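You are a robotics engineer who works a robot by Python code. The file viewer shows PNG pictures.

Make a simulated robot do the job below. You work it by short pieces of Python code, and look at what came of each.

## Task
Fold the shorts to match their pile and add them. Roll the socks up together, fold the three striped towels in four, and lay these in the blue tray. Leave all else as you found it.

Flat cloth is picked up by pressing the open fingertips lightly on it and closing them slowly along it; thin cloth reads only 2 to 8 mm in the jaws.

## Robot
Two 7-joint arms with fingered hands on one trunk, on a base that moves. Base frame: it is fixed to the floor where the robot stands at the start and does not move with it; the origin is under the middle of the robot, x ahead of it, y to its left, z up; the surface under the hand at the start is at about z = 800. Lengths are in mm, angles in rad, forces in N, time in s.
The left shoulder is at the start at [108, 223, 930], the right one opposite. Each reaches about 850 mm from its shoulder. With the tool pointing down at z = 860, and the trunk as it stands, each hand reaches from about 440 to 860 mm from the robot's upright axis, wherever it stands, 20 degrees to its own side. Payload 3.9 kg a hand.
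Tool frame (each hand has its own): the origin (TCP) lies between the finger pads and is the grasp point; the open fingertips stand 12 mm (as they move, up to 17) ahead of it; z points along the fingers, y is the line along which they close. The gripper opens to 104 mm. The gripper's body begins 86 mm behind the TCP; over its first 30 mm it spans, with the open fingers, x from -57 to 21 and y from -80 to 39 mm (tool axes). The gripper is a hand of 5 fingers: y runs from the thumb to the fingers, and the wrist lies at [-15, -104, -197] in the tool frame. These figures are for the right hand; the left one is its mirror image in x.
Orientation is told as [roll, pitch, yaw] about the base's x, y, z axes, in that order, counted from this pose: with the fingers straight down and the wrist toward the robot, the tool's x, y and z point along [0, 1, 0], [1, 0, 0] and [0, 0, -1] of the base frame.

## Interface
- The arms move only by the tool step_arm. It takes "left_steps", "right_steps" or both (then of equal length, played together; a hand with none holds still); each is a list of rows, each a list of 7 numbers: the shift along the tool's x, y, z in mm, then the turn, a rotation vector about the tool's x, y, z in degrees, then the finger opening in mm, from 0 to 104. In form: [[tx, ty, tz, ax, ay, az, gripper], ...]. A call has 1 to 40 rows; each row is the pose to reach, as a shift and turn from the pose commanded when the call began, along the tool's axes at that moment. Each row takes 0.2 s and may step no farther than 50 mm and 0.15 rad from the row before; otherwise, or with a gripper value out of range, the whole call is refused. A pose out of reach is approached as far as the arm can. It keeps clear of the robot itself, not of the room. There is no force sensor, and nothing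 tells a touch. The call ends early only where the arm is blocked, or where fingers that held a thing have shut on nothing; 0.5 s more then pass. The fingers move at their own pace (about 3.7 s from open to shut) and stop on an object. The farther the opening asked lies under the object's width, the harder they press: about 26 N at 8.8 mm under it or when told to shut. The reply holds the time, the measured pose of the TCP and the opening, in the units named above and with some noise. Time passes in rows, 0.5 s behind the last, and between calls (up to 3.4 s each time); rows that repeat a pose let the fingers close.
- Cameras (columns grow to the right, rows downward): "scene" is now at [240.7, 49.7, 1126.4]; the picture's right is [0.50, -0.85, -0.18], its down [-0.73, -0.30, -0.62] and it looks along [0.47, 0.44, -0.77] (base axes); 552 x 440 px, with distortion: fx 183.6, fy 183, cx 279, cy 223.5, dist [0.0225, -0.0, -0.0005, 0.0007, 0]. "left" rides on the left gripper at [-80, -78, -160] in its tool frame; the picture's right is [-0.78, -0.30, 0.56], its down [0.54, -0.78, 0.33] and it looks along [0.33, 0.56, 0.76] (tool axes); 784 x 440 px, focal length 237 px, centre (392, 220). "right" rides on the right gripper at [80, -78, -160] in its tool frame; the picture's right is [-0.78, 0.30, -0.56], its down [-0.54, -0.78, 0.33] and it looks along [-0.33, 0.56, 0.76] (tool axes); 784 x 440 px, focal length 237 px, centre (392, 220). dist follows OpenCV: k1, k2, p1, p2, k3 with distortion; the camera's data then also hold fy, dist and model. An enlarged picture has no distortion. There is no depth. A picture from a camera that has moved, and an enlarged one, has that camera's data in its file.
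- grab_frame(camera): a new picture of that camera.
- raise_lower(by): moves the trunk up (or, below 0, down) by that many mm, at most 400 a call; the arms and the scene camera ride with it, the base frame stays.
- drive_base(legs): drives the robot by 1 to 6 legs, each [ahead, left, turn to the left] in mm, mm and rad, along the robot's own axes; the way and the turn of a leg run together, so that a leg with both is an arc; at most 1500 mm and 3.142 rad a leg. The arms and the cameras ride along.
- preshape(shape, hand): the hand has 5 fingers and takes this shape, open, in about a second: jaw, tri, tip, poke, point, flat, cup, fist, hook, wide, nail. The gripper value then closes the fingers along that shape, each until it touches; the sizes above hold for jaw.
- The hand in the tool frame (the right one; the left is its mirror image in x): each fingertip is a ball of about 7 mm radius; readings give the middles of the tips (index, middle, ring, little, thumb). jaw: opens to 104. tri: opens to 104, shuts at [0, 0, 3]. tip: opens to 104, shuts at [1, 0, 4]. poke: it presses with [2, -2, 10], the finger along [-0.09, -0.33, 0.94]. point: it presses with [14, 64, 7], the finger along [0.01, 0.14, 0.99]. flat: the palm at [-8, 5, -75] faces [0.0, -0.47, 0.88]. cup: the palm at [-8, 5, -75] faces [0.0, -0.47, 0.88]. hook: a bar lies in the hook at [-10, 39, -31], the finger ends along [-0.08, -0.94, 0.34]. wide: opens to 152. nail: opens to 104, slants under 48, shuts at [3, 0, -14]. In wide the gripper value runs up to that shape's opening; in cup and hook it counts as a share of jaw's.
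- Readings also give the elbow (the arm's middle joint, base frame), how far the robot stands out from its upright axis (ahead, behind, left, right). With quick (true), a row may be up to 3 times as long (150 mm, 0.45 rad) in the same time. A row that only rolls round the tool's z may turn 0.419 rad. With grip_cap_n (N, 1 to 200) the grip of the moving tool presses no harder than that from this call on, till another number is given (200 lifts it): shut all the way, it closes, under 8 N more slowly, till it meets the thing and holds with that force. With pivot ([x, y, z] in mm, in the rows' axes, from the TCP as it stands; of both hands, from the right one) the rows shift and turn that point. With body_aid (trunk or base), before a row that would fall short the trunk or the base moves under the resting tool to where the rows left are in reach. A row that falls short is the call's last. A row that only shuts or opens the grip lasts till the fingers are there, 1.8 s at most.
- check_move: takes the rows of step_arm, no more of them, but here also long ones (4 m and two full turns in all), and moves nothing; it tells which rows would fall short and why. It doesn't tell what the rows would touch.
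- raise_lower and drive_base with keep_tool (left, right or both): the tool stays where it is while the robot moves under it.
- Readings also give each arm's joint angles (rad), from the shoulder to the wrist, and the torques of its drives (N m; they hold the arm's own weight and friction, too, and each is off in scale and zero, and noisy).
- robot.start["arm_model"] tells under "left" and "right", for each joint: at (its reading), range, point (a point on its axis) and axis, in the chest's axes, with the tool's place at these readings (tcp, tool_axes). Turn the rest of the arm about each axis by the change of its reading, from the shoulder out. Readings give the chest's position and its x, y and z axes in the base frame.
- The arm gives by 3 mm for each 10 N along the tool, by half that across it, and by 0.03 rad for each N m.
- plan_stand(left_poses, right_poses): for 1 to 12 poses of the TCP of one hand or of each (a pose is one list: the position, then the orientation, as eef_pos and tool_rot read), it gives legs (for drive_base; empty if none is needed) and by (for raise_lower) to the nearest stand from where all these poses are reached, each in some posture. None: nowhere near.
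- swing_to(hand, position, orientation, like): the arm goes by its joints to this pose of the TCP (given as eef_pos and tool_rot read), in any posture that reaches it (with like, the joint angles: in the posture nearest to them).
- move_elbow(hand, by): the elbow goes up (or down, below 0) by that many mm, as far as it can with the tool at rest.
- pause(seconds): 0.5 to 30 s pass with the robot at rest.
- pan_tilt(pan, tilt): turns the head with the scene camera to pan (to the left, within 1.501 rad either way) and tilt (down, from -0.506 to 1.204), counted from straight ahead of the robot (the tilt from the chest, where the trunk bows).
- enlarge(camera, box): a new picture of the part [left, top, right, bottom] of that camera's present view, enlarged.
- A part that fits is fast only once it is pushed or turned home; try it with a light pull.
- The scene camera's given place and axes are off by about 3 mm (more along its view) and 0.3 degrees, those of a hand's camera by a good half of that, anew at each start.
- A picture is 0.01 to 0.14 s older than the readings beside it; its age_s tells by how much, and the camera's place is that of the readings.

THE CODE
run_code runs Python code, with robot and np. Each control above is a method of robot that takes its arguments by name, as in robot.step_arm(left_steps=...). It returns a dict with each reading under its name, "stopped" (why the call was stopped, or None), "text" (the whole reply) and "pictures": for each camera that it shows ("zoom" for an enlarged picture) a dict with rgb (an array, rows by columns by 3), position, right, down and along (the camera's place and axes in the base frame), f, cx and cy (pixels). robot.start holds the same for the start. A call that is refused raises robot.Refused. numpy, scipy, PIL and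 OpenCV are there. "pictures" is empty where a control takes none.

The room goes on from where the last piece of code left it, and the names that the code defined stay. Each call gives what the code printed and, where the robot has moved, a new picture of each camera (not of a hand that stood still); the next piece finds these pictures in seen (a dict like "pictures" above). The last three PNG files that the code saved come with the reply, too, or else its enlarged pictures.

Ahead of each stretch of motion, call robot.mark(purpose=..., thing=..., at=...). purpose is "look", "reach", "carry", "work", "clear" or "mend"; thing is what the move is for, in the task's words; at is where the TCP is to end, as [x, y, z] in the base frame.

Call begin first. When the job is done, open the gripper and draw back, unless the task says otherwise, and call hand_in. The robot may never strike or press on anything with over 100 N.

Request:
begin()

```text
The code runs in /workdir/runs/start0.
t: 0.0
left_eef_pos: [389.4, 462.7, 950.1]
left_tool_rot: [-0.002, 0.0, 0.0]
left_opening: 103.5
left_shape: jaw
left_fingertips: [[-6.1, 57.8, 3.2], [10.5, 58.0, 4.5], [28.4, 60.4, 0.2], [43.4, 56.8, -18.7], [-0.2, -59.5, 2.3]]
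left_joint angles: [1.47, 1.866, -0.45, 1.986, 1.827, -1.501, 0.274]
left_joint torques: [2.2, 6.33, 5.51, -2.45, -0.23, 0.72, -0.02]
left_elbow: [37.0, 539.0, 984.0]
right_eef_pos: [434.8, 40.8, 1008.0]
right_tool_rot: [-0.002, 0.004, 0.0]
right_opening: 103.7
right_shape: jaw
right_fingertips: [[6.1, 58.2, 3.4], [-11.1, 59.3, 4.2], [-28.1, 58.7, -0.1], [-43.1, 57.1, -19.3], [0.0, -58.8, 1.6]]
right_joint angles: [2.648, 0.213, -1.381, 1.763, -1.452, 1.758, -1.573]
right_joint torques: [11.75, 2.17, 4.94, -4.12, -0.87, 0.0, 0.07]
right_elbow: [348.0, -273.0, 1148.0]
trunk travel left (down, up): [-75.0, 316.0]
robot x, y, heading: [2.1, -0.1, 0.001]
stands out: [510.0, 450.0, 610.0, 330.0]
chest position: [71.6, 2.0, 943.0]
chest axes: [[0.9381, -0.0007, -0.3463], [0.0, 1.0, -0.0022], [0.3463, 0.002, 0.9381]]
head pan, tilt: [0.562, 0.59]
at 0 s; pictures: scene, right, left
```

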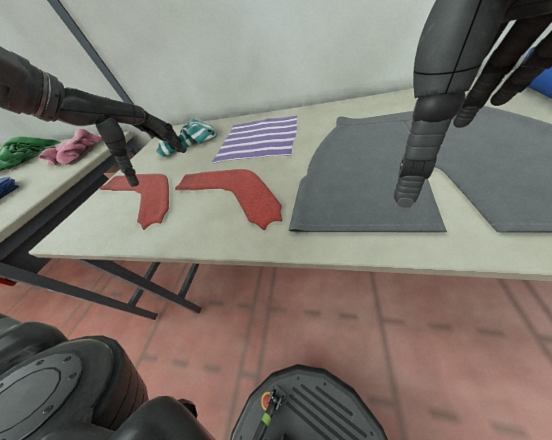

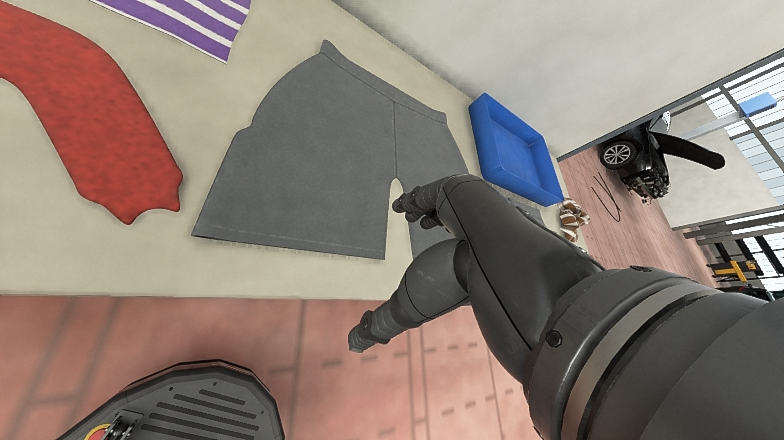

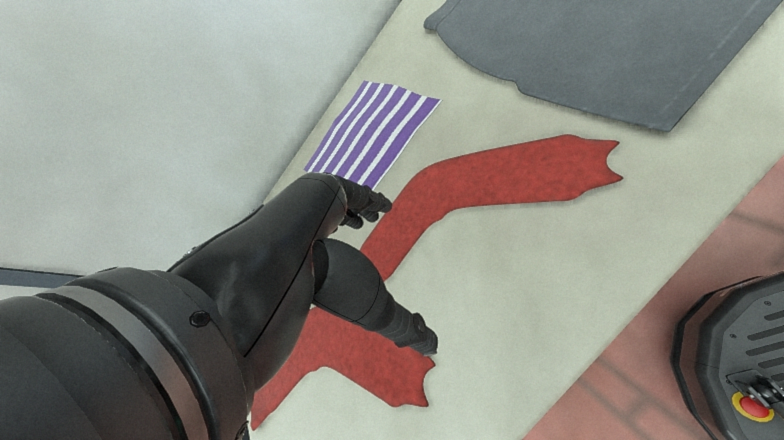

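```python
import json
s=robot.start
print(s.keys())
print(s['arm_model'])
for k,p in s['pictures'].items():
    print(k,{a:(b if a!='rgb' else b.shape) for a,b in p.items()})
r=robot.enlarge(camera='right',box=[440,70,640,270])
print(r['text'])
print({a:(b if a!='rgb' else b.shape) for a,b in r['pictures']['zoom'].items()})
r=robot.enlarge(camera='scene',box=[0,80,320,280])
```

```text
dict_keys(['stopped', 'text', 't', 'left_eef_pos', 'left_tool_rot', 'left_opening', 'left_shape', 'left_fingertips', 'left_joint angles', 'left_joint torques', 'left_elbow', 'right_eef_pos', 'right_tool_rot', 'right_opening', 'right_shape', 'right_fingertips', 'right_joint angles', 'right_joint torques', 'right_elbow', 'trunk travel left (down, up)', 'robot x, y, heading', 'stands out', 'chest position', 'chest axes', 'head pan, tilt', 'pictures', 'arm_model'])
{'left': {'at': [1.46939, 1.86593, -0.44995, 1.98688, 1.82684, -1.50011, 0.27419], 'range': [[-1.15192, 2.96706], [-0.40143, 2.56563], [-2.56563, 2.56563], [0.03491, 2.51327], [-2.86234, 2.86234], [-2.00713, 2.00713], [-3.00197, 3.00197]], 'point': [[38.1, 151.5, 0.5], [38.1, 221.0, 0.7], [9.6, 315.0, 3.7], [-46.9, 536.9, 27.9], [7.8, 529.1, 109.8], [126.6, 473.1, 268.0], [172.9, 473.2, 238.3]], 'axis': [[0.0007, -1.0, -0.002], [0.0995, -0.0019, 0.995], [0.2902, -0.9565, -0.0309], [0.8138, 0.2636, -0.5179], [-0.5779, 0.272, -0.7695], [-0.1461, -0.9621, -0.2304], [-0.8417, -0.0015, 0.5399]], 'slides': [False, False, False, False, False, False, False], 'tcp': [293.0, 458.5, 119.3], 'tool_axes': [[-0.0001, 1.0, 0.0026], [0.9378, -0.0008, 0.3473], [0.3473, 0.0024, -0.9378]]}, 'right': {'at': [2.64784, 0.21276, -1.38125, 1.76313, -1.45211, 1.75755, -1.57307], 'range': [[-1.15192, 2.96706], [-0.40143, 2.56563], [-2.56563, 2.56563], [0.03491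, 2.51327], [-2.86234, 2.86234], [-2.00713, 2.00713], [-3.00197, 3.00197]], 'point': [[38.4, -155.5, -0.1], [38.4, -225.1, -0.2], [83.8, -245.9, 84.4], [188.4, -275.5, 287.3], [182.1, -180.9, 315.3], [150.1, 21.1, 336.7], [196.3, 21.1, 306.9]], 'axis': [[0.0007, -1.0, -0.002], [0.8814, 0.0016, -0.4724], [0.462, -0.2125, 0.8611], [-0.8842, -0.1857, 0.4286], [-0.1559, 0.9823, 0.104], [-0.5419, 0.003, -0.8404], [0.8404, 0.0016, -0.5419]], 'slides': [False, False, False, False, False, False, False], 'tcp': [316.1, 36.4, 187.6], 'tool_axes': [[-0.001, 1.0, 0.0015], [0.9386, 0.0004, 0.3451], [0.3451, 0.0018, -0.9386]]}}
scene {'position': array([ 240.7,   49.7, 1126.4]), 'right': array([ 0.4994, -0.847 , -0.1825]), 'down': array([-0.7293, -0.2972, -0.6163]), 'along': array([ 0.4678,  0.4409, -0.766 ]), 'f': 183.6, 'cx': 279.0, 'cy': 223.5, 'fy': 183.0, 'dist': array([ 0.0225, -0.    , -0.0005,  0.0007,  0.    ]), 'model': 'radial', 'age_s': 0.099, 'rgb': (440, 552, 3)}
right {'position': array([ 357.3,  121.5, 1168.9]), 'right': array([ 0.2975, -0.7746,  0.5583]), 'down': array([-0.7772, -0.536 , -0.3295]), 'along': array([ 0.5545, -0.3358, -0.7615]), 'f': 237.2, 'cx': 392.0, 'cy': 220.0, 'age_s': 0.13, 'rgb': (440, 784, 3)}
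left {'position': array([ 312.1,  383.3, 1110.8]), 'right': array([-0.2965, -0.7768, -0.5555]), 'down': array([-0.7763,  0.5349, -0.3336]), 'along': array([ 0.5563,  0.3324, -0.7616]), 'f': 237.2, 'cx': 392.0, 'cy': 220.0, 'age_s': 0.107, 'rgb': (440, 784, 3)}
2.20 times; it has an f, cx and cy of its own
{'position': array([ 357.3,  121.5, 1168.9]), 'right': array([ 0.2975, -0.7746,  0.5583]), 'down': array([-0.7772, -0.536 , -0.3295]), 'along': array([ 0.5545, -0.3358, -0.7615]), 'f': 521.8, 'cx': 66.4, 'cy': 330.0, 'age_s': 0.13, 'rgb': (440, 784, 3)}
at 0 s; pictures: 002_zoom.png, 003_zoom.png
```

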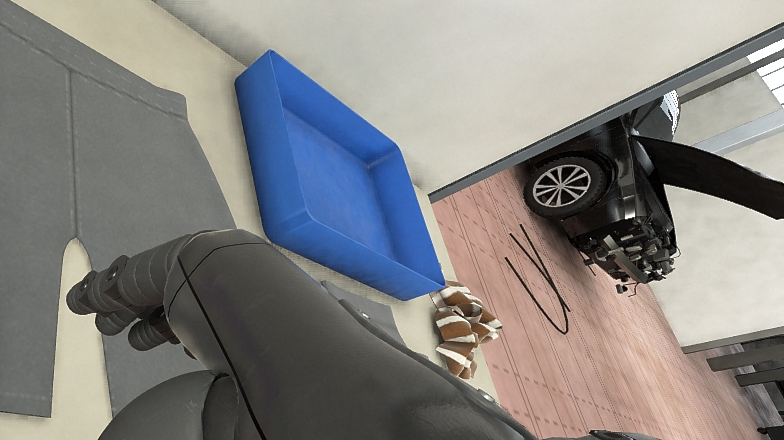

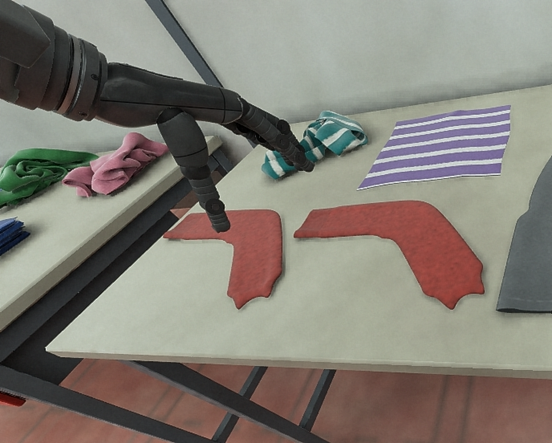

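```python
import numpy as np, cv2
from PIL import Image
from scipy.spatial.transform import Rotation as Rot
np.set_printoptions(precision=1,suppress=True,linewidth=160)
def ray(p,u,v):
    fx=p['f']; fy=p.get('fy',fx)
    if 'dist' in p and p['dist'] is not None:
        K=np.array([[fx,0,p['cx']],[0,fy,p['cy']],[0,0,1.]])
        xy=cv2.undistortPoints(np.array([[[u,v]]],float),K,np.array(p['dist'],float))[0,0]
    else:
        xy=[(u-p['cx'])/fx,(v-p['cy'])/fy]
    d=xy[0]*np.array(p['right'])+xy[1]*np.array(p['down'])+np.array(p['along'])
    return np.array(p['position'],float),d/np.linalg.norm(d)
def hit(p,u,v,z=800):
    o,d=ray(p,u,v); return o+d*(z-o[2])/d[2]
def proj(p,P):
    P=np.atleast_2d(np.array(P,float))-np.array(p['position'])
    zc=P@np.array(p['along']); x=P@np.array(p['right'])/zc; y=P@np.array(p['down'])/zc
    if 'dist' in p and p['dist'] is not None:
        k1,k2,p1,p2,k3=p['dist']; r2=x*x+y*y
        s=1+k1*r2+k2*r2*r2+k3*r2**3
        x,y=x*s+2*p1*x*y+p2*(r2+2*x*x), y*s+p1*(r2+2*y*y)+2*p2*x*y
    u=p['f']*x+p['cx']; v=p.get('fy',p['f'])*y+p['cy']
    u=np.where(zc>1,u,-1e4); v=np.where(zc>1,v,-1e4)
    return np.stack([u,v],1)
def tri(obs):
    A=np.zeros((3,3)); b=np.zeros(3)
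    rs=[ray(*o) for o in obs]
    for o,d in rs:
        M=np.eye(3)-np.outer(d,d); A+=M; b+=M@o
    P=np.linalg.solve(A,b)
    return P,[float(np.linalg.norm(np.cross(P-o,d))) for o,d in rs]
def ortho(p,x0,x1,y0,y1,z=800,s=1.0,grid=50,name=None):
    # top view: up=+x, left=+y
    H=int((x1-x0)*s); W=int((y1-y0)*s)
    xs=x1-(np.arange(H)+.5)/s; ys=y1-(np.arange(W)+.5)/s
    X,Y=np.meshgrid(xs,ys,indexing='ij')
    uv=proj(p,np.stack([X.ravel(),Y.ravel(),np.full(X.size,z)],1)).reshape(H,W,2).astype(np.float32)
    im=cv2.remap(np.ascontiguousarray(p['rgb']),uv[...,0],uv[...,1],cv2.INTER_CUBIC)
    if grid:
        ov=im.copy()
        for x in range(int(np.ceil(x0/grid)*grid),int(x1),grid):
            r=int((x1-x)*s); cv2.line(ov,(0,r),(W,r),(255,255,0),1)
        for y in range(int(np.ceil(y0/grid)*grid),int(y1),grid):
            c=int((y1-y)*s); cv2.line(ov,(c,0),(c,H),(255,255,0),1)
        im=cv2.addWeighted(ov,.3,im,.7,0)
        for x in range(int(np.ceil(x0/grid)*grid),int(x1),grid):
            cv2.putText(im,str(x),(2,int((x1-x)*s)-2),0,.4,(255,0,255),1)
        for y in range(int(np.ceil(y0/grid)*grid),int(y1),grid):
            cv2.putText(im,str(y),(int((y1-y)*s)+2,12),0,.4,(255,0,255),1)
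    if name: Image.fromarray(im).save(name)
    return im
P0=robot.start['pictures']
robot.mark(purpose='look',thing='pile of shorts and blue tray',at=[434.8,40.8,1008.0])
r=robot.pan_tilt(pan=-0.65,tilt=0.55)
print(r['text'])
P1=r['pictures']
ortho(P1['scene'],200,1100,-1100,300,name='o1.png',s=0.9,grid=100)
ortho(P0['scene'],200,1100,-300,1100,name='o0.png',s=0.9,grid=100)
```

```text
t: 1.8
left_eef_pos: [389.1, 462.5, 950.1]
left_tool_rot: [-0.004, 0.002, 0.0]
left_opening: 103.5
left_shape: jaw
left_fingertips: [[-6.1, 57.8, 3.2], [10.5, 58.0, 4.5], [28.4, 60.4, 0.2], [43.4, 56.8, -18.7], [-0.2, -59.5, 2.3]]
left_joint angles: [1.47, 1.866, -0.45, 1.986, 1.827, -1.501, 0.274]
left_joint torques: [1.93, 6.3, 5.54, -2.39, -0.22, 0.7, -0.02]
left_elbow: [37.0, 539.0, 984.0]
right_eef_pos: [434.8, 40.7, 1008.0]
right_tool_rot: [-0.003, 0.004, 0.0]
right_opening: 103.7
right_shape: jaw
right_fingertips: [[6.1, 58.2, 3.4], [-11.1, 59.3, 4.2], [-28.1, 58.7, -0.1], [-43.1, 57.1, -19.3], [0.0, -58.8, 1.6]]
right_joint angles: [2.648, 0.213, -1.381, 1.763, -1.452, 1.759, -1.574]
right_joint torques: [11.38, 2.23, 5.02, -4.43, -0.87, -0.05, 0.05]
right_elbow: [348.0, -273.0, 1148.0]
trunk travel left (down, up): [-75.0, 316.0]
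robot x, y, heading: [2.1, -0.1, 0.001]
stands out: [510.0, 450.0, 610.0, 330.0]
chest position: [71.5, 2.0, 943.0]
chest axes: [[0.9381, -0.0007, -0.3463], [0.0, 1.0, -0.0021], [0.3463, 0.002, 0.9381]]
head pan, tilt: [-0.648, 0.55]
Traceback (most recent call last):
  File "code2", line 59, in <module>
    ortho(P1['scene'],200,1100,-1100,300,name='o1.png',s=0.9,grid=100)
          ~~^^^^^^^^^
KeyError: 'scene'
at 2 s; pictures: scene
```

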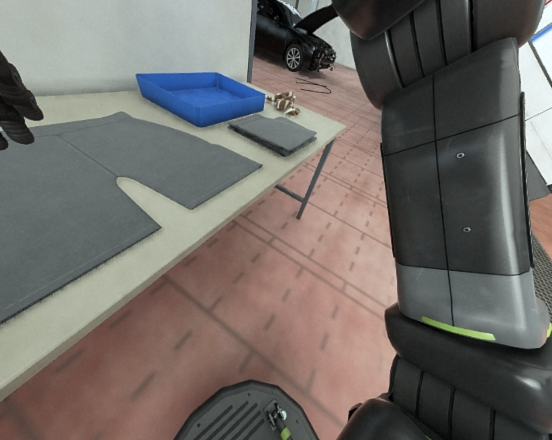

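```python
P1=dict(seen)
print(P1.keys(), P1['scene']['position'])
ortho(P1['scene'],200,1200,-1100,300,name='o1.png',s=0.8,grid=100)
ortho(P0['scene'],200,1200,-300,1100,name='o0.png',s=0.8,grid=100)
r=robot.enlarge(camera='scene',box=[220,80,350,184])
Z1=r['pictures']['zoom']
Image.fromarray(Z1['rgb']).resize((1104,880),Image.LANCZOS).save('z.png')
```

```text
dict_keys(['scene', 'right', 'left']) [ 238.6  -51.7 1131. ]
at 2 s; pictures: o1.png, o0.png, z.png
```

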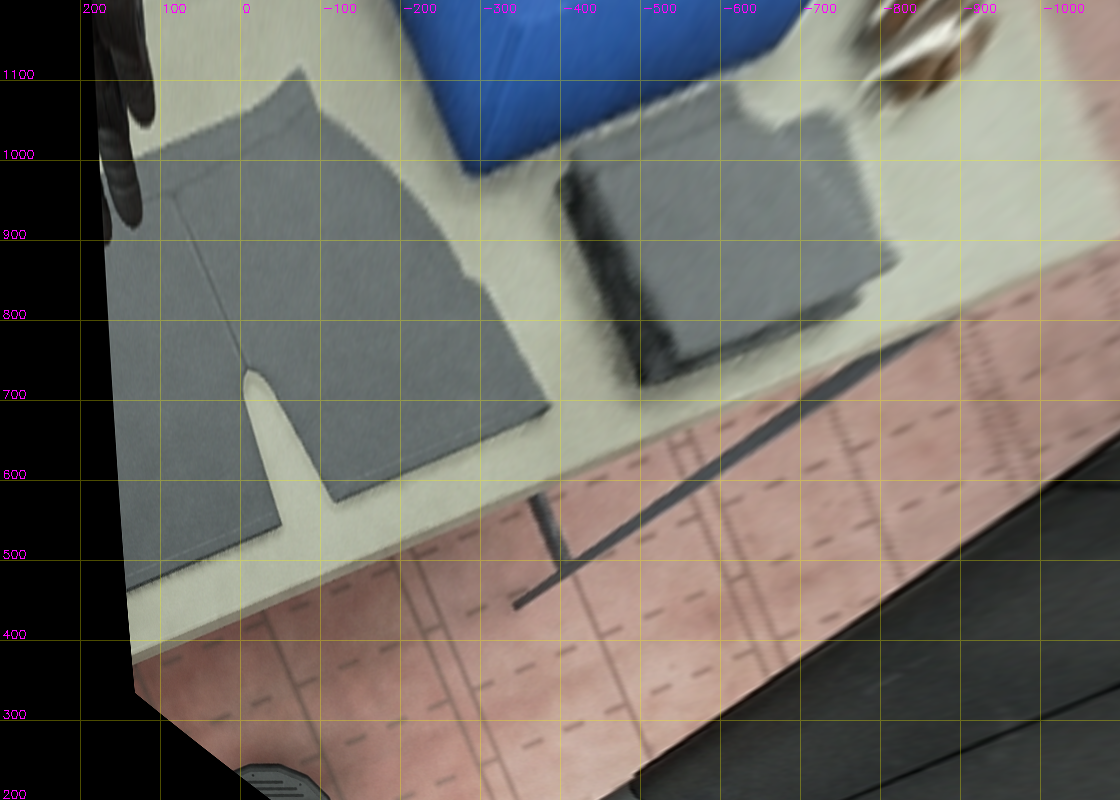

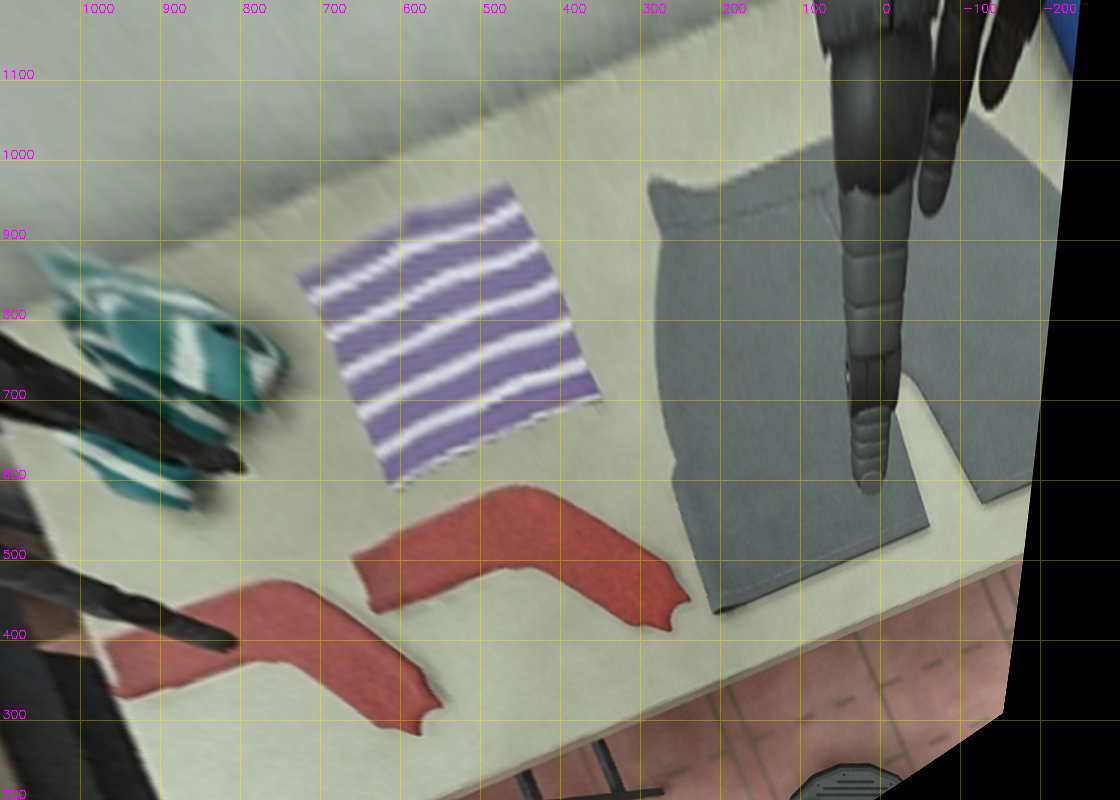

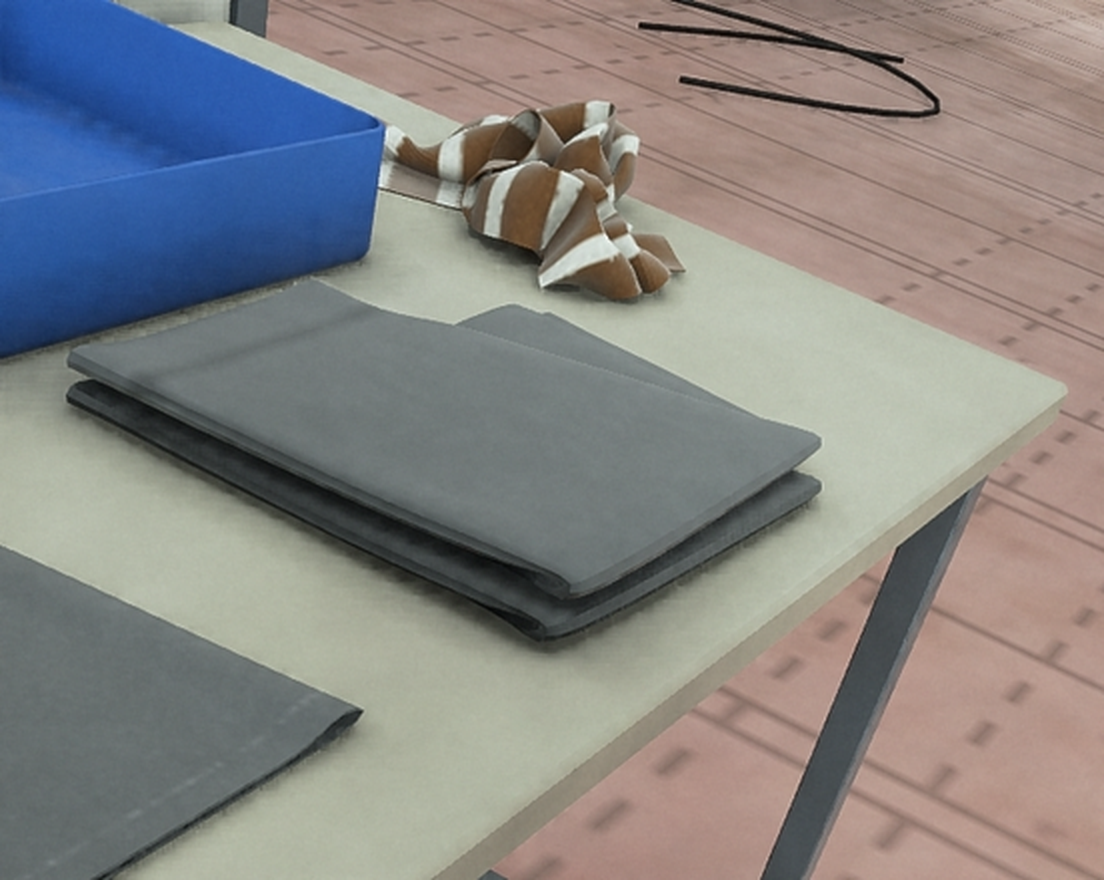

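```python
print(tri([(P0['scene'],289.5,230),(P0['right'],191.5,235),(P0['left'],668,131)]))
print(tri([(P0['scene'],446,231.5),(P0['right'],385.5,259),(P1['scene'],161,227)]))
print(tri([(P0['scene'],292,155),(P0['right'],226.5,63),(P0['left'],440,99)]))
print(tri([(P0['scene'],338,117),(P0['right'],325,39.5),(P0['left'],424,25)]))
print(tri([(P0['scene'],281.5,220.5),(P0['right'],179.5,211),(P0['left'],620,141.5)]))
r=robot.enlarge(camera='scene',box=[225,105,325,165])
Z2=r['pictures']['zoom']
Image.fromarray(Z2['rgb']).resize((1380,1100),Image.LANCZOS).save('z.png')
Image.fromarray(P1['scene']['rgb']).resize((1104,880),Image.LANCZOS).save('s1.png')
Image.fromarray(P0['scene']['rgb']).resize((1104,880),Image.LANCZOS).save('s0.png')
```

```text
(array([429.6, 202.4, 808.8]), [1.522472194019245, 1.0844699945493006, 0.9918643560746006])
(array([537.4, -55.2, 807.2]), [4.970714661558068, 2.507633326252352, 3.0607819153551743])
(array([697.2, 340.6, 803.7]), [1.2859760299750558, 2.1343928962827157, 2.6185837396331513])
(array([913.7, 272.5, 820.4]), [4.114509831088871, 1.8802255092910782, 2.385415684729431])
(array([447.7, 232. , 806.5]), [1.9473045803264937, 1.7917985382584423, 0.4338935675731642])
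at 2 s; pictures: z.png, s1.png, s0.png
```

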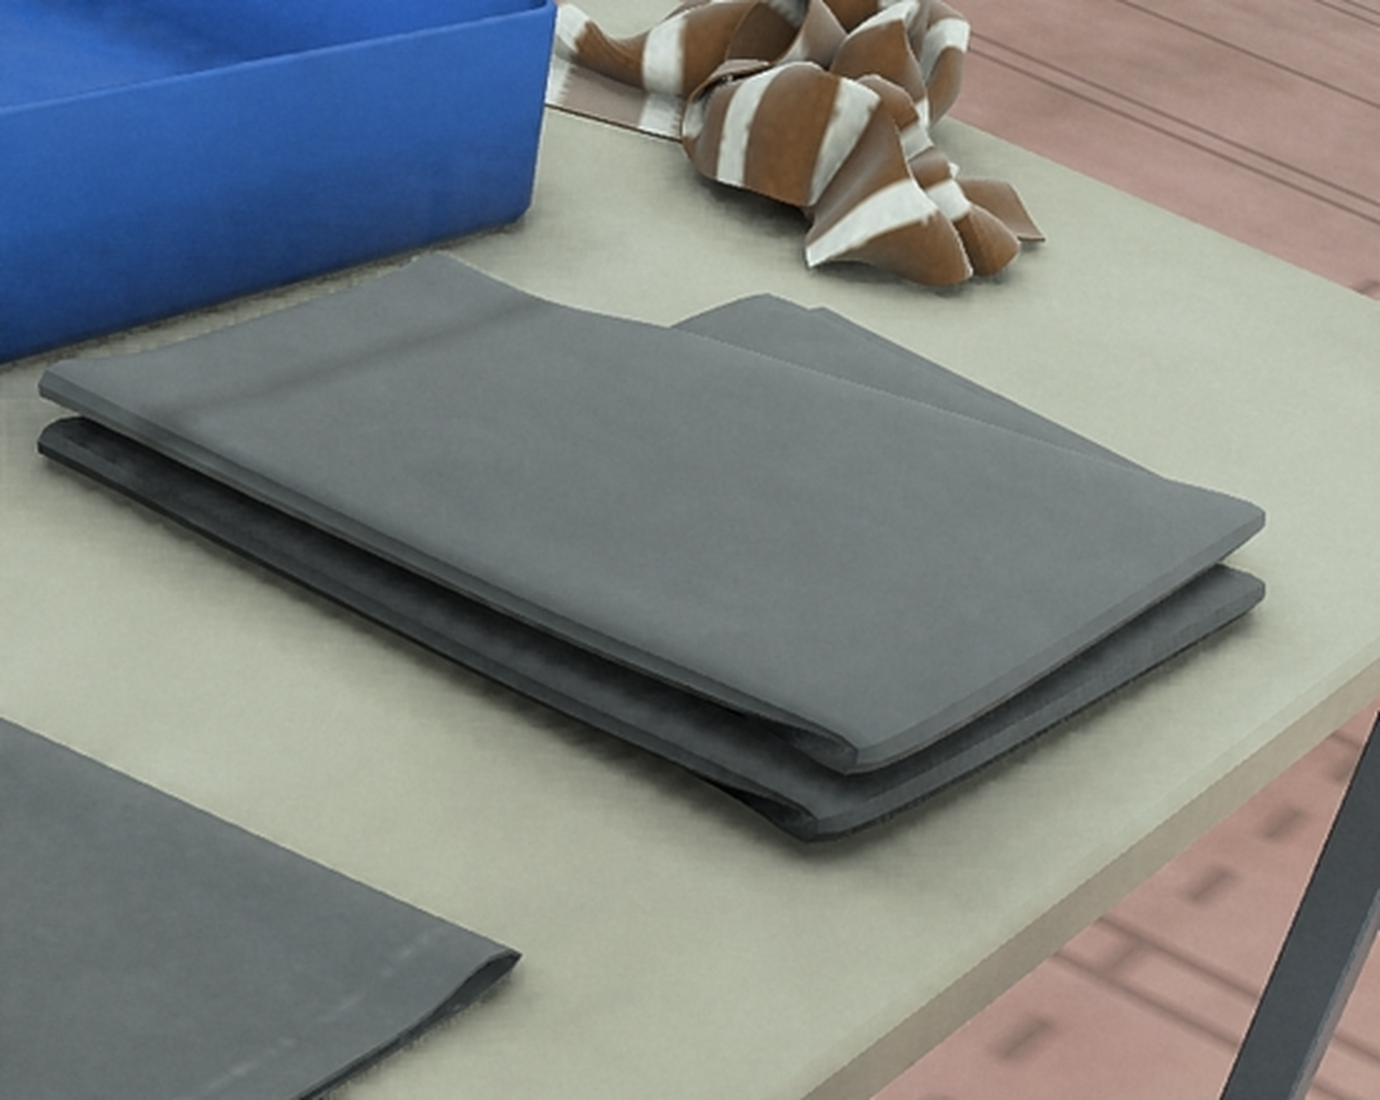

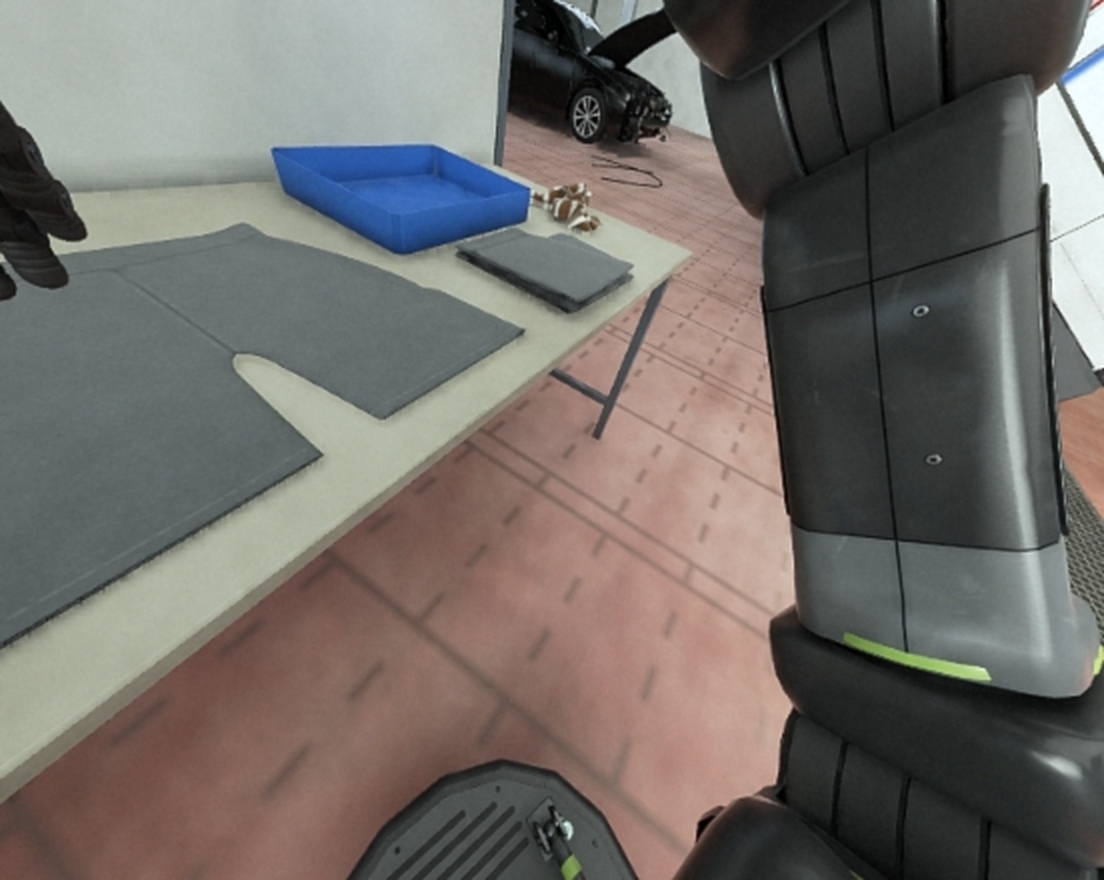

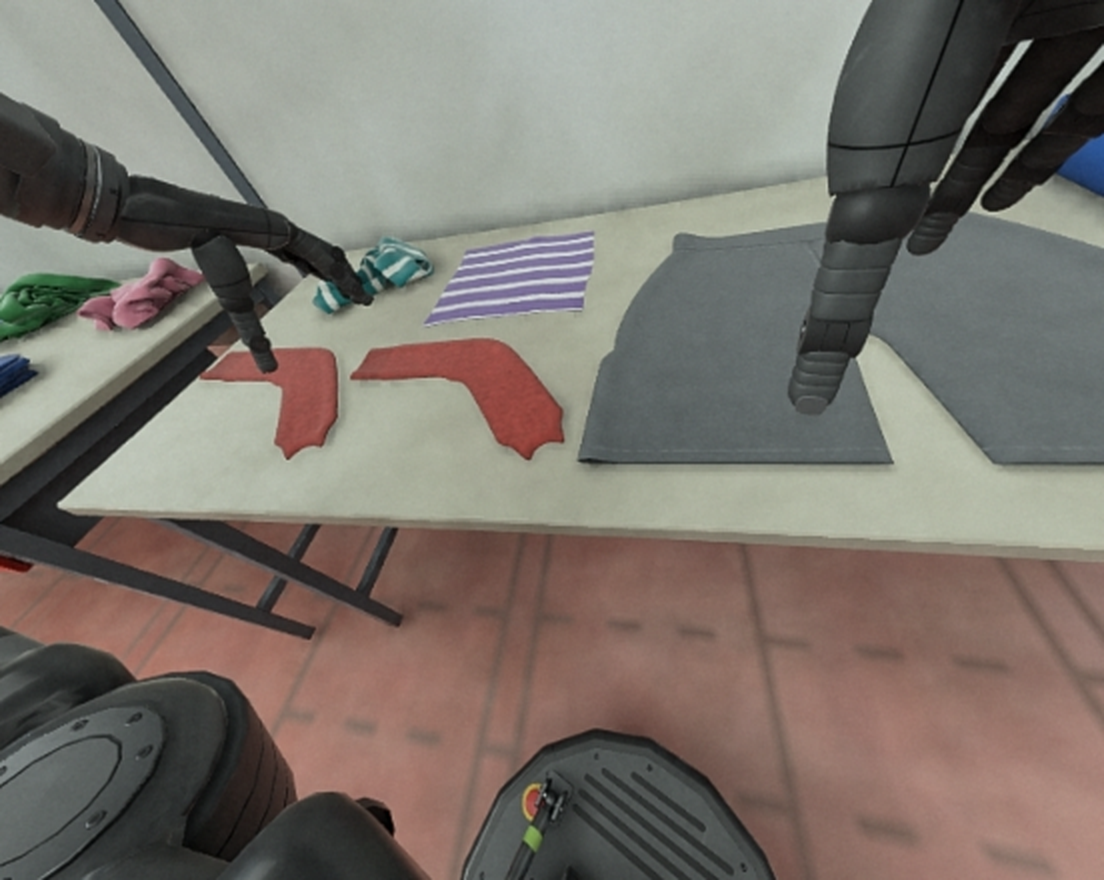

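```python
e=[hit(P0['scene'],29,253.5),hit(P0['scene'],300,263),hit(P0['scene'],551,274),hit(P1['scene'],0,390),hit(P1['scene'],346,127.5)]
for q in e: print(q)
e=np.array(e); c=np.polyfit(e[:,1],e[:,0],1); print(c, np.degrees(np.arctan(-c[0])))
TH=float(np.arctan(-c[0]))
def Rz(a): return np.array([[np.cos(a),-np.sin(a),0],[np.sin(a),np.cos(a),0],[0,0,1]])
RT=Rz(TH)
def W(u,v,z=800): return RT@np.array([u,v,z],float)
def T(P): return RT.T@np.array(P,float)
def tcam(p):
    q=dict(p)
    for k in ('position','right','down','along'): q[k]=RT.T@np.array(p[k],float)
    return q
def top(p,u0,u1,v0,v1,z=800,s=1.0,grid=50,name='top.png'): return ortho(tcam(p),u0,u1,v0,v1,z,s,grid,name)
def th(p,u,v,z=800): return T(hit(p,u,v,z))
print([T(q) for q in e])
top(P1['scene'],300,1300,-1400,0,name='o1.png',s=0.9,grid=100,z=803)
top(P0['scene'],300,1300,-400,1100,name='o0.png',s=0.9,grid=100,z=803)
top(P0['right'],300,1300,-1100,400,name='o2.png',s=0.9,grid=100,z=803);
```

```text
[ 81.6 837.5 800. ]
[371.2 149.1 800. ]
[ 510.3 -179.6  800. ]
[379.8 135.3 800. ]
[  891.5 -1088.2   800. ]
[ -0.4 434.6] 22.801758231407643
[array([399.8, 740.4, 800. ]), array([399.9,  -6.4, 800. ]), array([ 400.9, -363.4,  800. ]), array([402.5, -22.5, 800. ]), array([  400.1, -1348.7,   800. ])]
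at 2 s; pictures: o1.png, o0.png, o2.png
```

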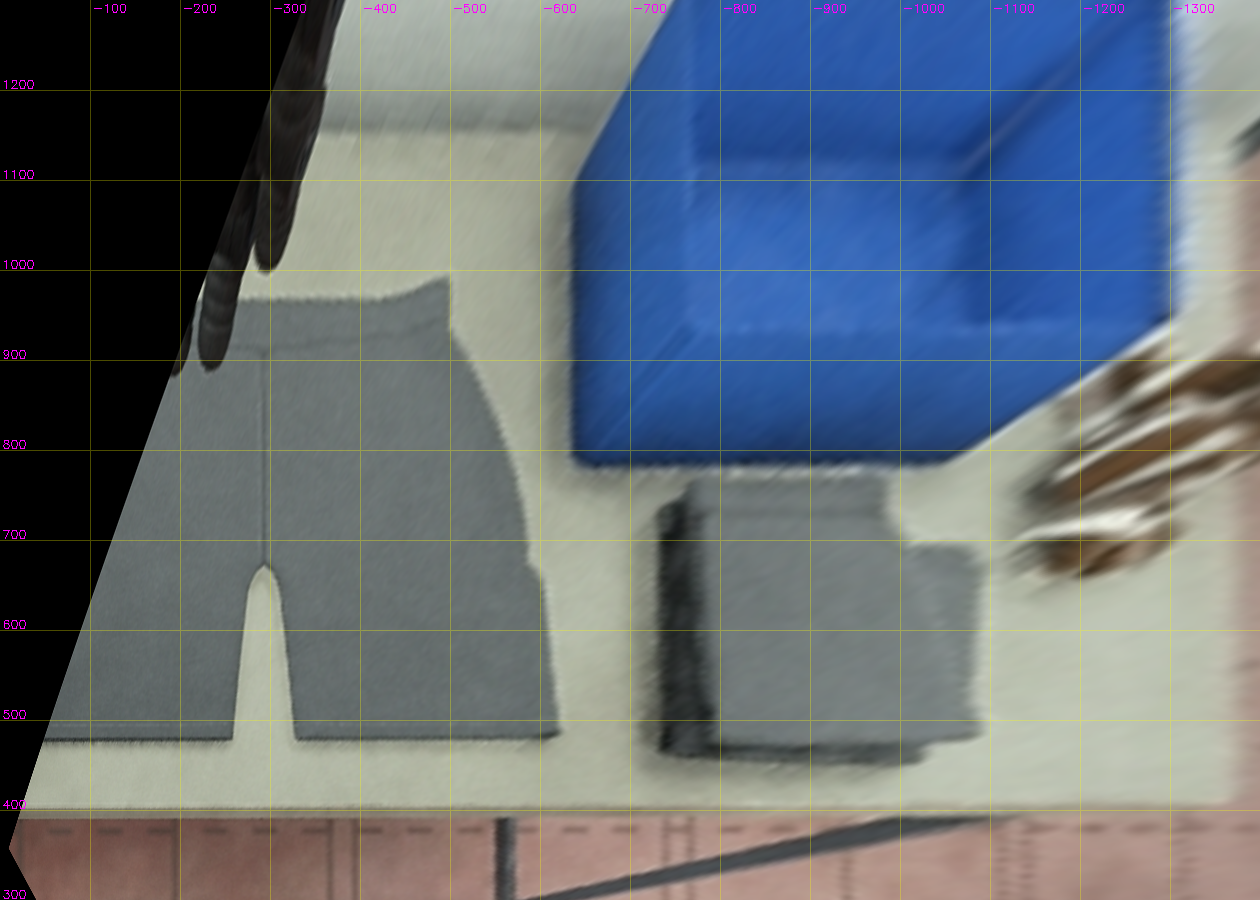

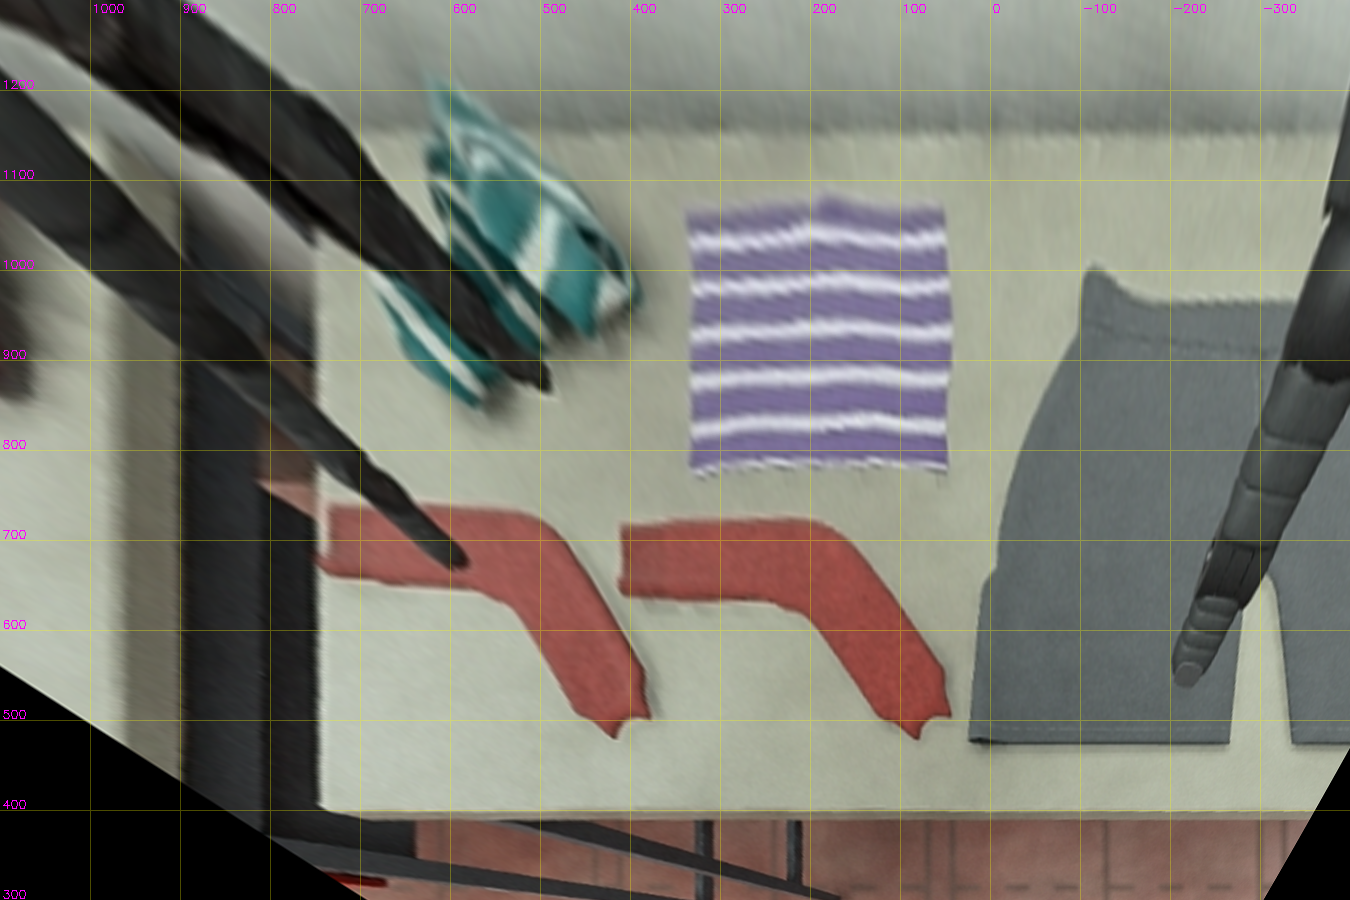

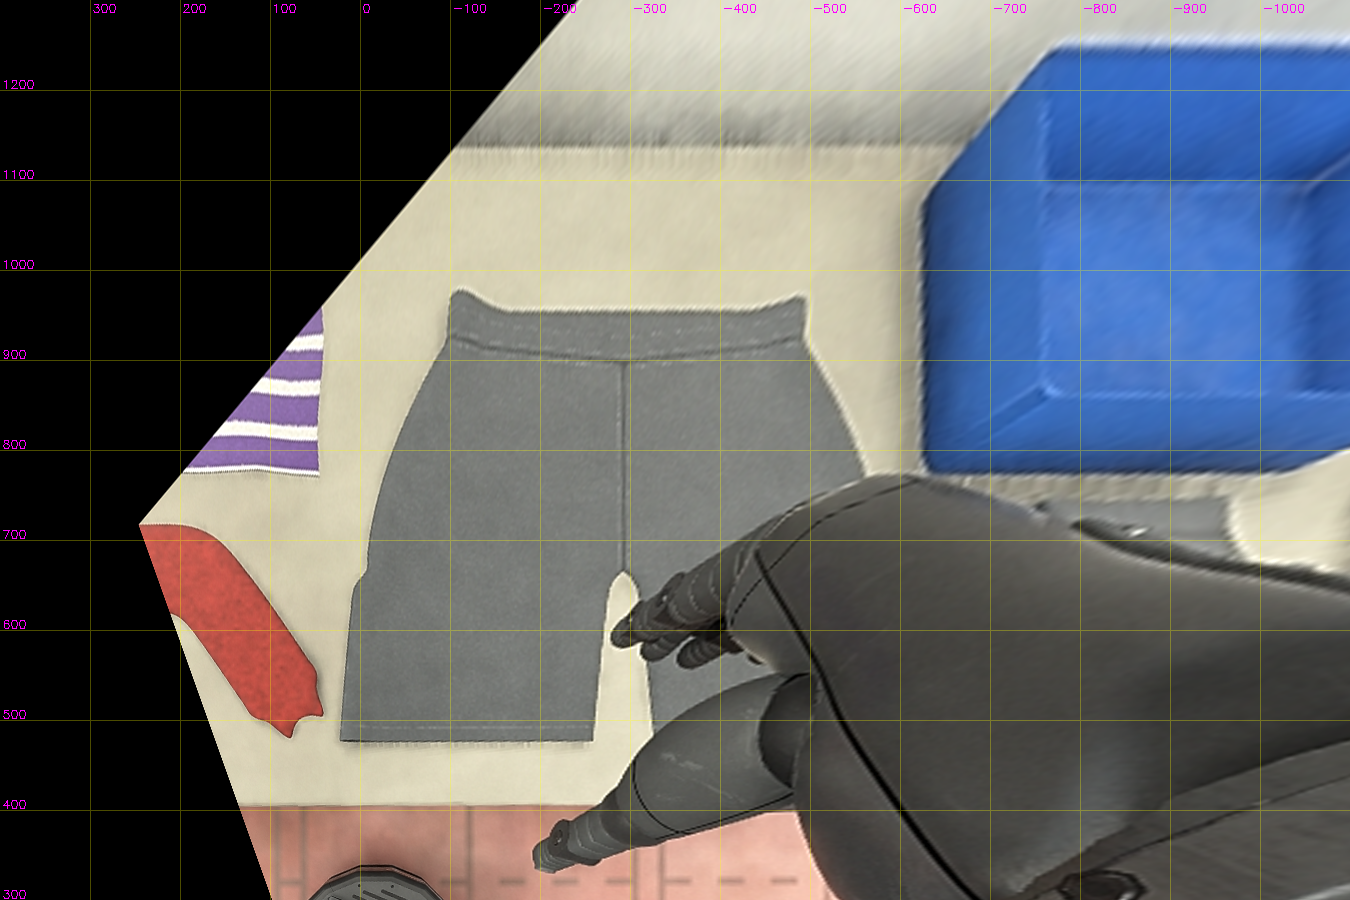

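```python
from scipy.optimize import least_squares
AM=robot.start['arm_model']
R0=np.array([[0,1,0],[1,0,0],[0,0,-1.]]).T
def rpy2R(r): return Rot.from_euler('xyz',r).as_matrix()@R0
def R2rpy(R): return Rot.from_matrix(R@R0.T).as_euler('xyz')
def fk(h,q):
    m=AM[h]; R=np.eye(3); t=np.zeros(3); pts=[]
    for i in range(7):
        a=np.array(m['axis'][i]); a=a/np.linalg.norm(a); p=np.array(m['point'][i])
        pts.append(R@p+t)
        Ri=Rot.from_rotvec(a*(q[i]-m['at'][i])).as_matrix()
        t=R@(p-Ri@p)+t; R=R@Ri
    return R@np.array(m['tcp'])+t, R@np.array(m['tool_axes']).T, np.array(pts)
def ik(h,P,R,chest,q0,wq=3.0,margin=0.05):
    cp,cR=chest
    Pc=cR.T@(np.array(P)-cp); Rc=cR.T@R
    lo=np.array(AM[h]['range'])[:,0]+margin; hi=np.array(AM[h]['range'])[:,1]-margin
    q0=np.clip(np.array(q0,float),lo+1e-3,hi-1e-3)
    def f(q):
        p,r,_=fk(h,q)
        return np.r_[p-Pc,300*Rot.from_matrix(r@Rc.T).as_rotvec(),wq*(q-q0)]
    s=least_squares(f,q0,bounds=(lo,hi),max_nfev=60)
    pts=(cR@fk(h,s.x)[2].T).T+cp
    return s.x,float(np.linalg.norm(s.fun[:6])),pts
ST=dict(robot.start)
def upd(r):
    for k,v in r.items():
        if k not in('pictures',): ST[k]=v
    return r
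def chest_now(): return np.array(ST['chest position']),np.array(ST['chest axes']).T
for h in('left','right'):
    p,R,pts=fk(h,ST[h+'_joint angles']); cp,cR=chest_now()
    print(h,cR@p+cp,(cR@pts.T).T+cp)
    print(np.linalg.norm(pts[3]-pts[1]),np.linalg.norm(pts[5]-pts[3]),np.linalg.norm(pts[6]-pts[5]))
# orientation in table frame: yaw of tool y (deg, table frame), pitch (deg, + = fingers lean to tool +y), roll (deg about tool y)
def ori(yaw,pitch=0,roll=0):
    return RT@Rz(np.radians(yaw))@Rot.from_euler('y',-pitch,degrees=True).as_matrix()@Rot.from_euler('x',roll,degrees=True).as_matrix()@R0
def pose6(u,v,z,R): return list(map(float,np.r_[W(u,v,z),R2rpy(R)]))
for yl,yr in [(-90,-90),(-70,-70),(-90,90),(-60,60)]:
  r=robot.plan_stand(left_poses=[pose6(930,-110,805,ori(yl)),pose6(930,-475,810,ori(yl))],right_poses=[pose6(510,10,805,ori(yr)),pose6(510,-595,810,ori(yr))])
  print(yl,yr,r['text'])
```

```text
left [387.6 460.8 952.6] [[ 107.5  153.5  929.9]
 [ 107.6  223.   930. ]
 [  81.9  317.   942.4]
 [  37.2  539.   984.2]
 [ 116.8  531.4 1042.2]
 [ 283.   475.8 1149.7]
 [ 316.2  475.8 1105.8]]
328.2646037415312 303.0193066172728 55.007181349347476
right [ 433.1   38.4 1009.6] [[ 107.6 -153.5  930. ]
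 [ 107.6 -223.1  930. ]
 [ 179.4 -243.8  993.7]
 [ 347.8 -273.1 1147.9]
 [ 351.6 -178.5 1176.2]
 [ 329.    23.6 1207. ]
 [ 362.    23.5 1163. ]]
328.1713116171828 303.11517579142486 54.97708613595303
-90 -90 legs: None
by: None
-70 -70 legs: None
by: None
-90 90 legs: None
by: None
-60 60 legs: None
by: None
at 2 s; pictures: scene
```

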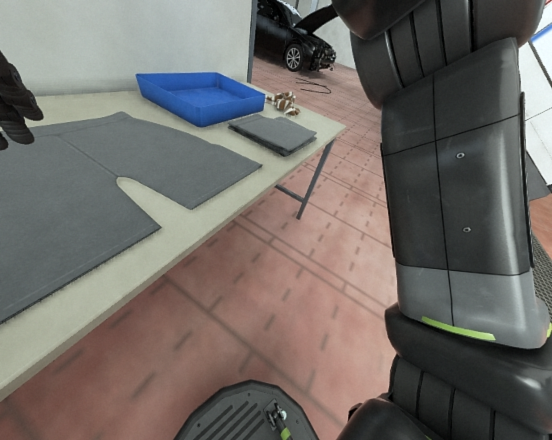

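```python
def chest_at(u,v,psi,dz=0,pitch=20.3,dx=0):
    Rb=RT@Rz(np.radians(psi))
    return W(u,v,0)+Rb@np.array([69.5+dx,2,943+dz]), Rb@Rot.from_euler('y',pitch,degrees=True).as_matrix()
def segd(a,b,c,d):
    t=np.linspace(0,1,9)[:,None]
    A=a+(b-a)*t; B=c+(d-c)*t
    return np.min(np.linalg.norm(A[:,None]-B[None],axis=2))
def caps(h,pts,P,R):
    sx=1 if h=='right' else -1
    cam=P+R@np.array([80*sx,-78,-160]); palm=P+R@np.array([-15*sx,-20,-90])
    return [(pts[1],pts[3],60),(pts[3],pts[5],50),(pts[5],pts[6],50),(pts[6],palm,48),(palm,P+R@np.array([-10*sx,0,-20]),40),(cam,P+R@np.array([0,-78,-160]),30)]
def clear(cl,cr): return min(segd(a,b,c,d)-r1-r2 for a,b,r1 in cl for c,d,r2 in cr)
QL=np.array(ST['left_joint angles']); QR=np.array(ST['right_joint angles'])
def lim(h,q):
    r=np.array(AM[h]['range']); return float(np.min(np.minimum(q-r[:,0],r[:,1]-q)))
def test(ch,L,Rr,ql=None,qr=None):
    ql,el,pl=ik('left',W(*L[0]),L[1],ch,QL if ql is None else ql); qr,er,pr=ik('right',W(*Rr[0]),Rr[1],ch,QR if qr is None else qr)
    c=clear(caps('left',pl,W(*L[0]),L[1]),caps('right',pr,W(*Rr[0]),Rr[1]))
    return ql,qr,el,er,c,pl,pr
import time
t0=time.time()
for dz in (0,150):
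 for (u,v,psi) in [(100,0,-23),(150,0,-35),(150,100,-45),(150,-100,-30),(150,-200,-30)]:
  for yr in (90,-90):
    ch=chest_at(u,v,psi,dz)
    a=test(ch,((905,-105,810),ori(-90)),((520,10,810),ori(yr)))
    b=test(ch,((905,-480,815),ori(-90)),((520,-595,815),ori(yr)),a[0],a[1])
    print(dz,u,v,psi,yr,'start',np.array(a[2:5]),'elb z',int(a[5][3,2]),int(a[6][3,2]),'end',np.array(b[2:5]),int(b[5][3,2]),int(b[6][3,2]))
print(time.time()-t0)
```

```text
0 100 0 -23 90 start [24.  88.9 15.9] elb z 967 1002 end [169.3 156.9 288.6] 954 925
0 100 0 -23 -90 start [ 24.   48.1 -84.9] elb z 967 1055 end [169.3   0.1 192.7] 954 1040
0 150 0 -35 90 start [ 0.2 90.3 44.3] elb z 896 1004 end [ 96.8 153.2 288.6] 961 941
0 150 0 -35 -90 start [  0.2  94.2 -12. ] elb z 896 1101 end [ 96.8   0.1 192.7] 961 1072
0 150 100 -45 90 start [ 0.2  0.2 87.8] elb z 896 1163 end [121.3 179.  288.6] 958 944
0 150 100 -45 -90 start [ 0.2 63.2 20.8] elb z 896 1084 end [121.3   0.1 192.7] 958 1030
0 150 -100 -30 90 start [  0.2  63.2 -11.3] elb z 894 989 end [ 62.  282.5 251.7] 966 1094
0 150 -100 -30 -90 start [  0.2 149.2 -53.5] elb z 894 1126 end [ 62.    0.1 192.7] 966 1108
0 150 -200 -30 90 start [  0.2  89.3 -71.2] elb z 894 1019 end [ 18.6 225.9 251.9] 970 1132
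0 150 -200 -30 -90 start [   0.2  224.2 -101.6] elb z 894 1178 end [ 18.6   0.  192.7] 970 1165
150 100 0 -23 90 start [23.8  0.2 66.4] elb z 1042 1238 end [172.1 136.5 288.6] 1042 1004
150 100 0 -23 -90 start [ 23.8  52.8 -42. ] elb z 1042 1060 end [172.1   0.1 192.7] 1042 1109
150 150 0 -35 90 start [ 0.2 58.6 94.6] elb z 979 1212 end [ 97.9 149.2 288.6] 1043 1009
150 150 0 -35 -90 start [  0.2 102.7 -10. ] elb z 979 1033 end [ 97.9   0.1 192.7] 1043 1100
150 150 100 -45 90 start [  0.2  22.3 132.2] elb z 982 1225 end [123.2 186.4 288.6] 1042 1019
150 150 100 -45 -90 start [ 0.2 71.4 25.8] elb z 982 1042 end [123.2   0.1 192.7] 1042 1079
150 150 -100 -30 90 start [ 0.2 46.8 52.9] elb z 979 1123 end [ 62.  152.8 288.6] 1044 1000
150 150 -100 -30 -90 start [  0.2 157.7 -47.6] elb z 979 1001 end [ 62.    0.1 192.7] 1044 1085
150 150 -200 -30 90 start [ 0.2 89.7  8.3] elb z 985 1018 end [ 17.5 184.7 277. ] 1044 1183
150 150 -200 -30 -90 start [  0.2 235.6 -56.3] elb z 985 936 end [ 17.5   0.  192.7] 1044 1053
3.3226208686828613
at 2 s; pictures: none, as the robot has not moved
```

```python
def show(r,keys=('t','left_eef_pos','left_opening','right_eef_pos','right_opening')):
    upd(r)
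    if r.get('stopped'): print('STOPPED:',r['stopped'])
    out=[f"t={ST['t']}"]
    for h in('left','right'):
        out.append(f"{h[0].upper()} {T(ST[h+'_eef_pos'])} op {ST[h+'_opening']}")
    print(' | '.join(out))
def base_now():
    x,y,a=ST['robot x, y, heading']; p=T([x,y,0]); return p[0],p[1],np.degrees(a-TH)
robot.mark(purpose='reach',thing='shorts',at=list(W(905,-105,900)))
r=robot.raise_lower(by=180,keep_tool='both'); print(r['text']); upd(r)
r=robot.pan_tilt(pan=0.0,tilt=0.62); upd(r)
```

```text
t: 5.1
left_eef_pos: [388.9, 462.5, 949.8]
left_tool_rot: [-0.004, 0.002, 0.0]
left_opening: 103.7
left_shape: jaw
left_fingertips: [[-6.1, 57.8, 3.2], [10.5, 58.0, 4.5], [28.4, 60.4, 0.2], [43.4, 56.8, -18.7], [-0.2, -59.5, 2.3]]
left_joint angles: [1.176, 1.773, -1.14, 2.061, 1.408, -0.899, 0.393]
left_joint torques: [4.71, 6.99, 6.96, -0.51, -0.17, 0.58, -0.06]
left_elbow: [-9.0, 548.0, 1166.0]
right_eef_pos: [434.2, 41.2, 1007.3]
right_tool_rot: [-0.003, 0.004, 0.0]
right_opening: 103.7
right_shape: jaw
right_fingertips: [[6.1, 58.2, 3.4], [-11.1, 59.3, 4.2], [-28.1, 58.7, -0.1], [-43.1, 57.1, -19.3], [0.0, -58.8, 1.6]]
right_joint angles: [2.091, 0.204, -1.796, 1.918, -1.84, 1.393, -1.384]
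right_joint torques: [14.72, 1.46, 6.05, -2.42, -0.72, 0.25, 0.07]
right_elbow: [324.0, -271.0, 1275.0]
trunk travel left (down, up): [-255.0, 136.0]
robot x, y, heading: [2.1, -0.1, 0.001]
stands out: [510.0, 390.0, 610.0, 330.0]
chest position: [-9.8, 2.5, 1139.7]
chest axes: [[0.9976, -0.0001, -0.0687], [0.0, 1.0, -0.0022], [0.0687, 0.0022, 0.9976]]
head pan, tilt: [-0.648, 0.55]
at 7 s; pictures: scene
```

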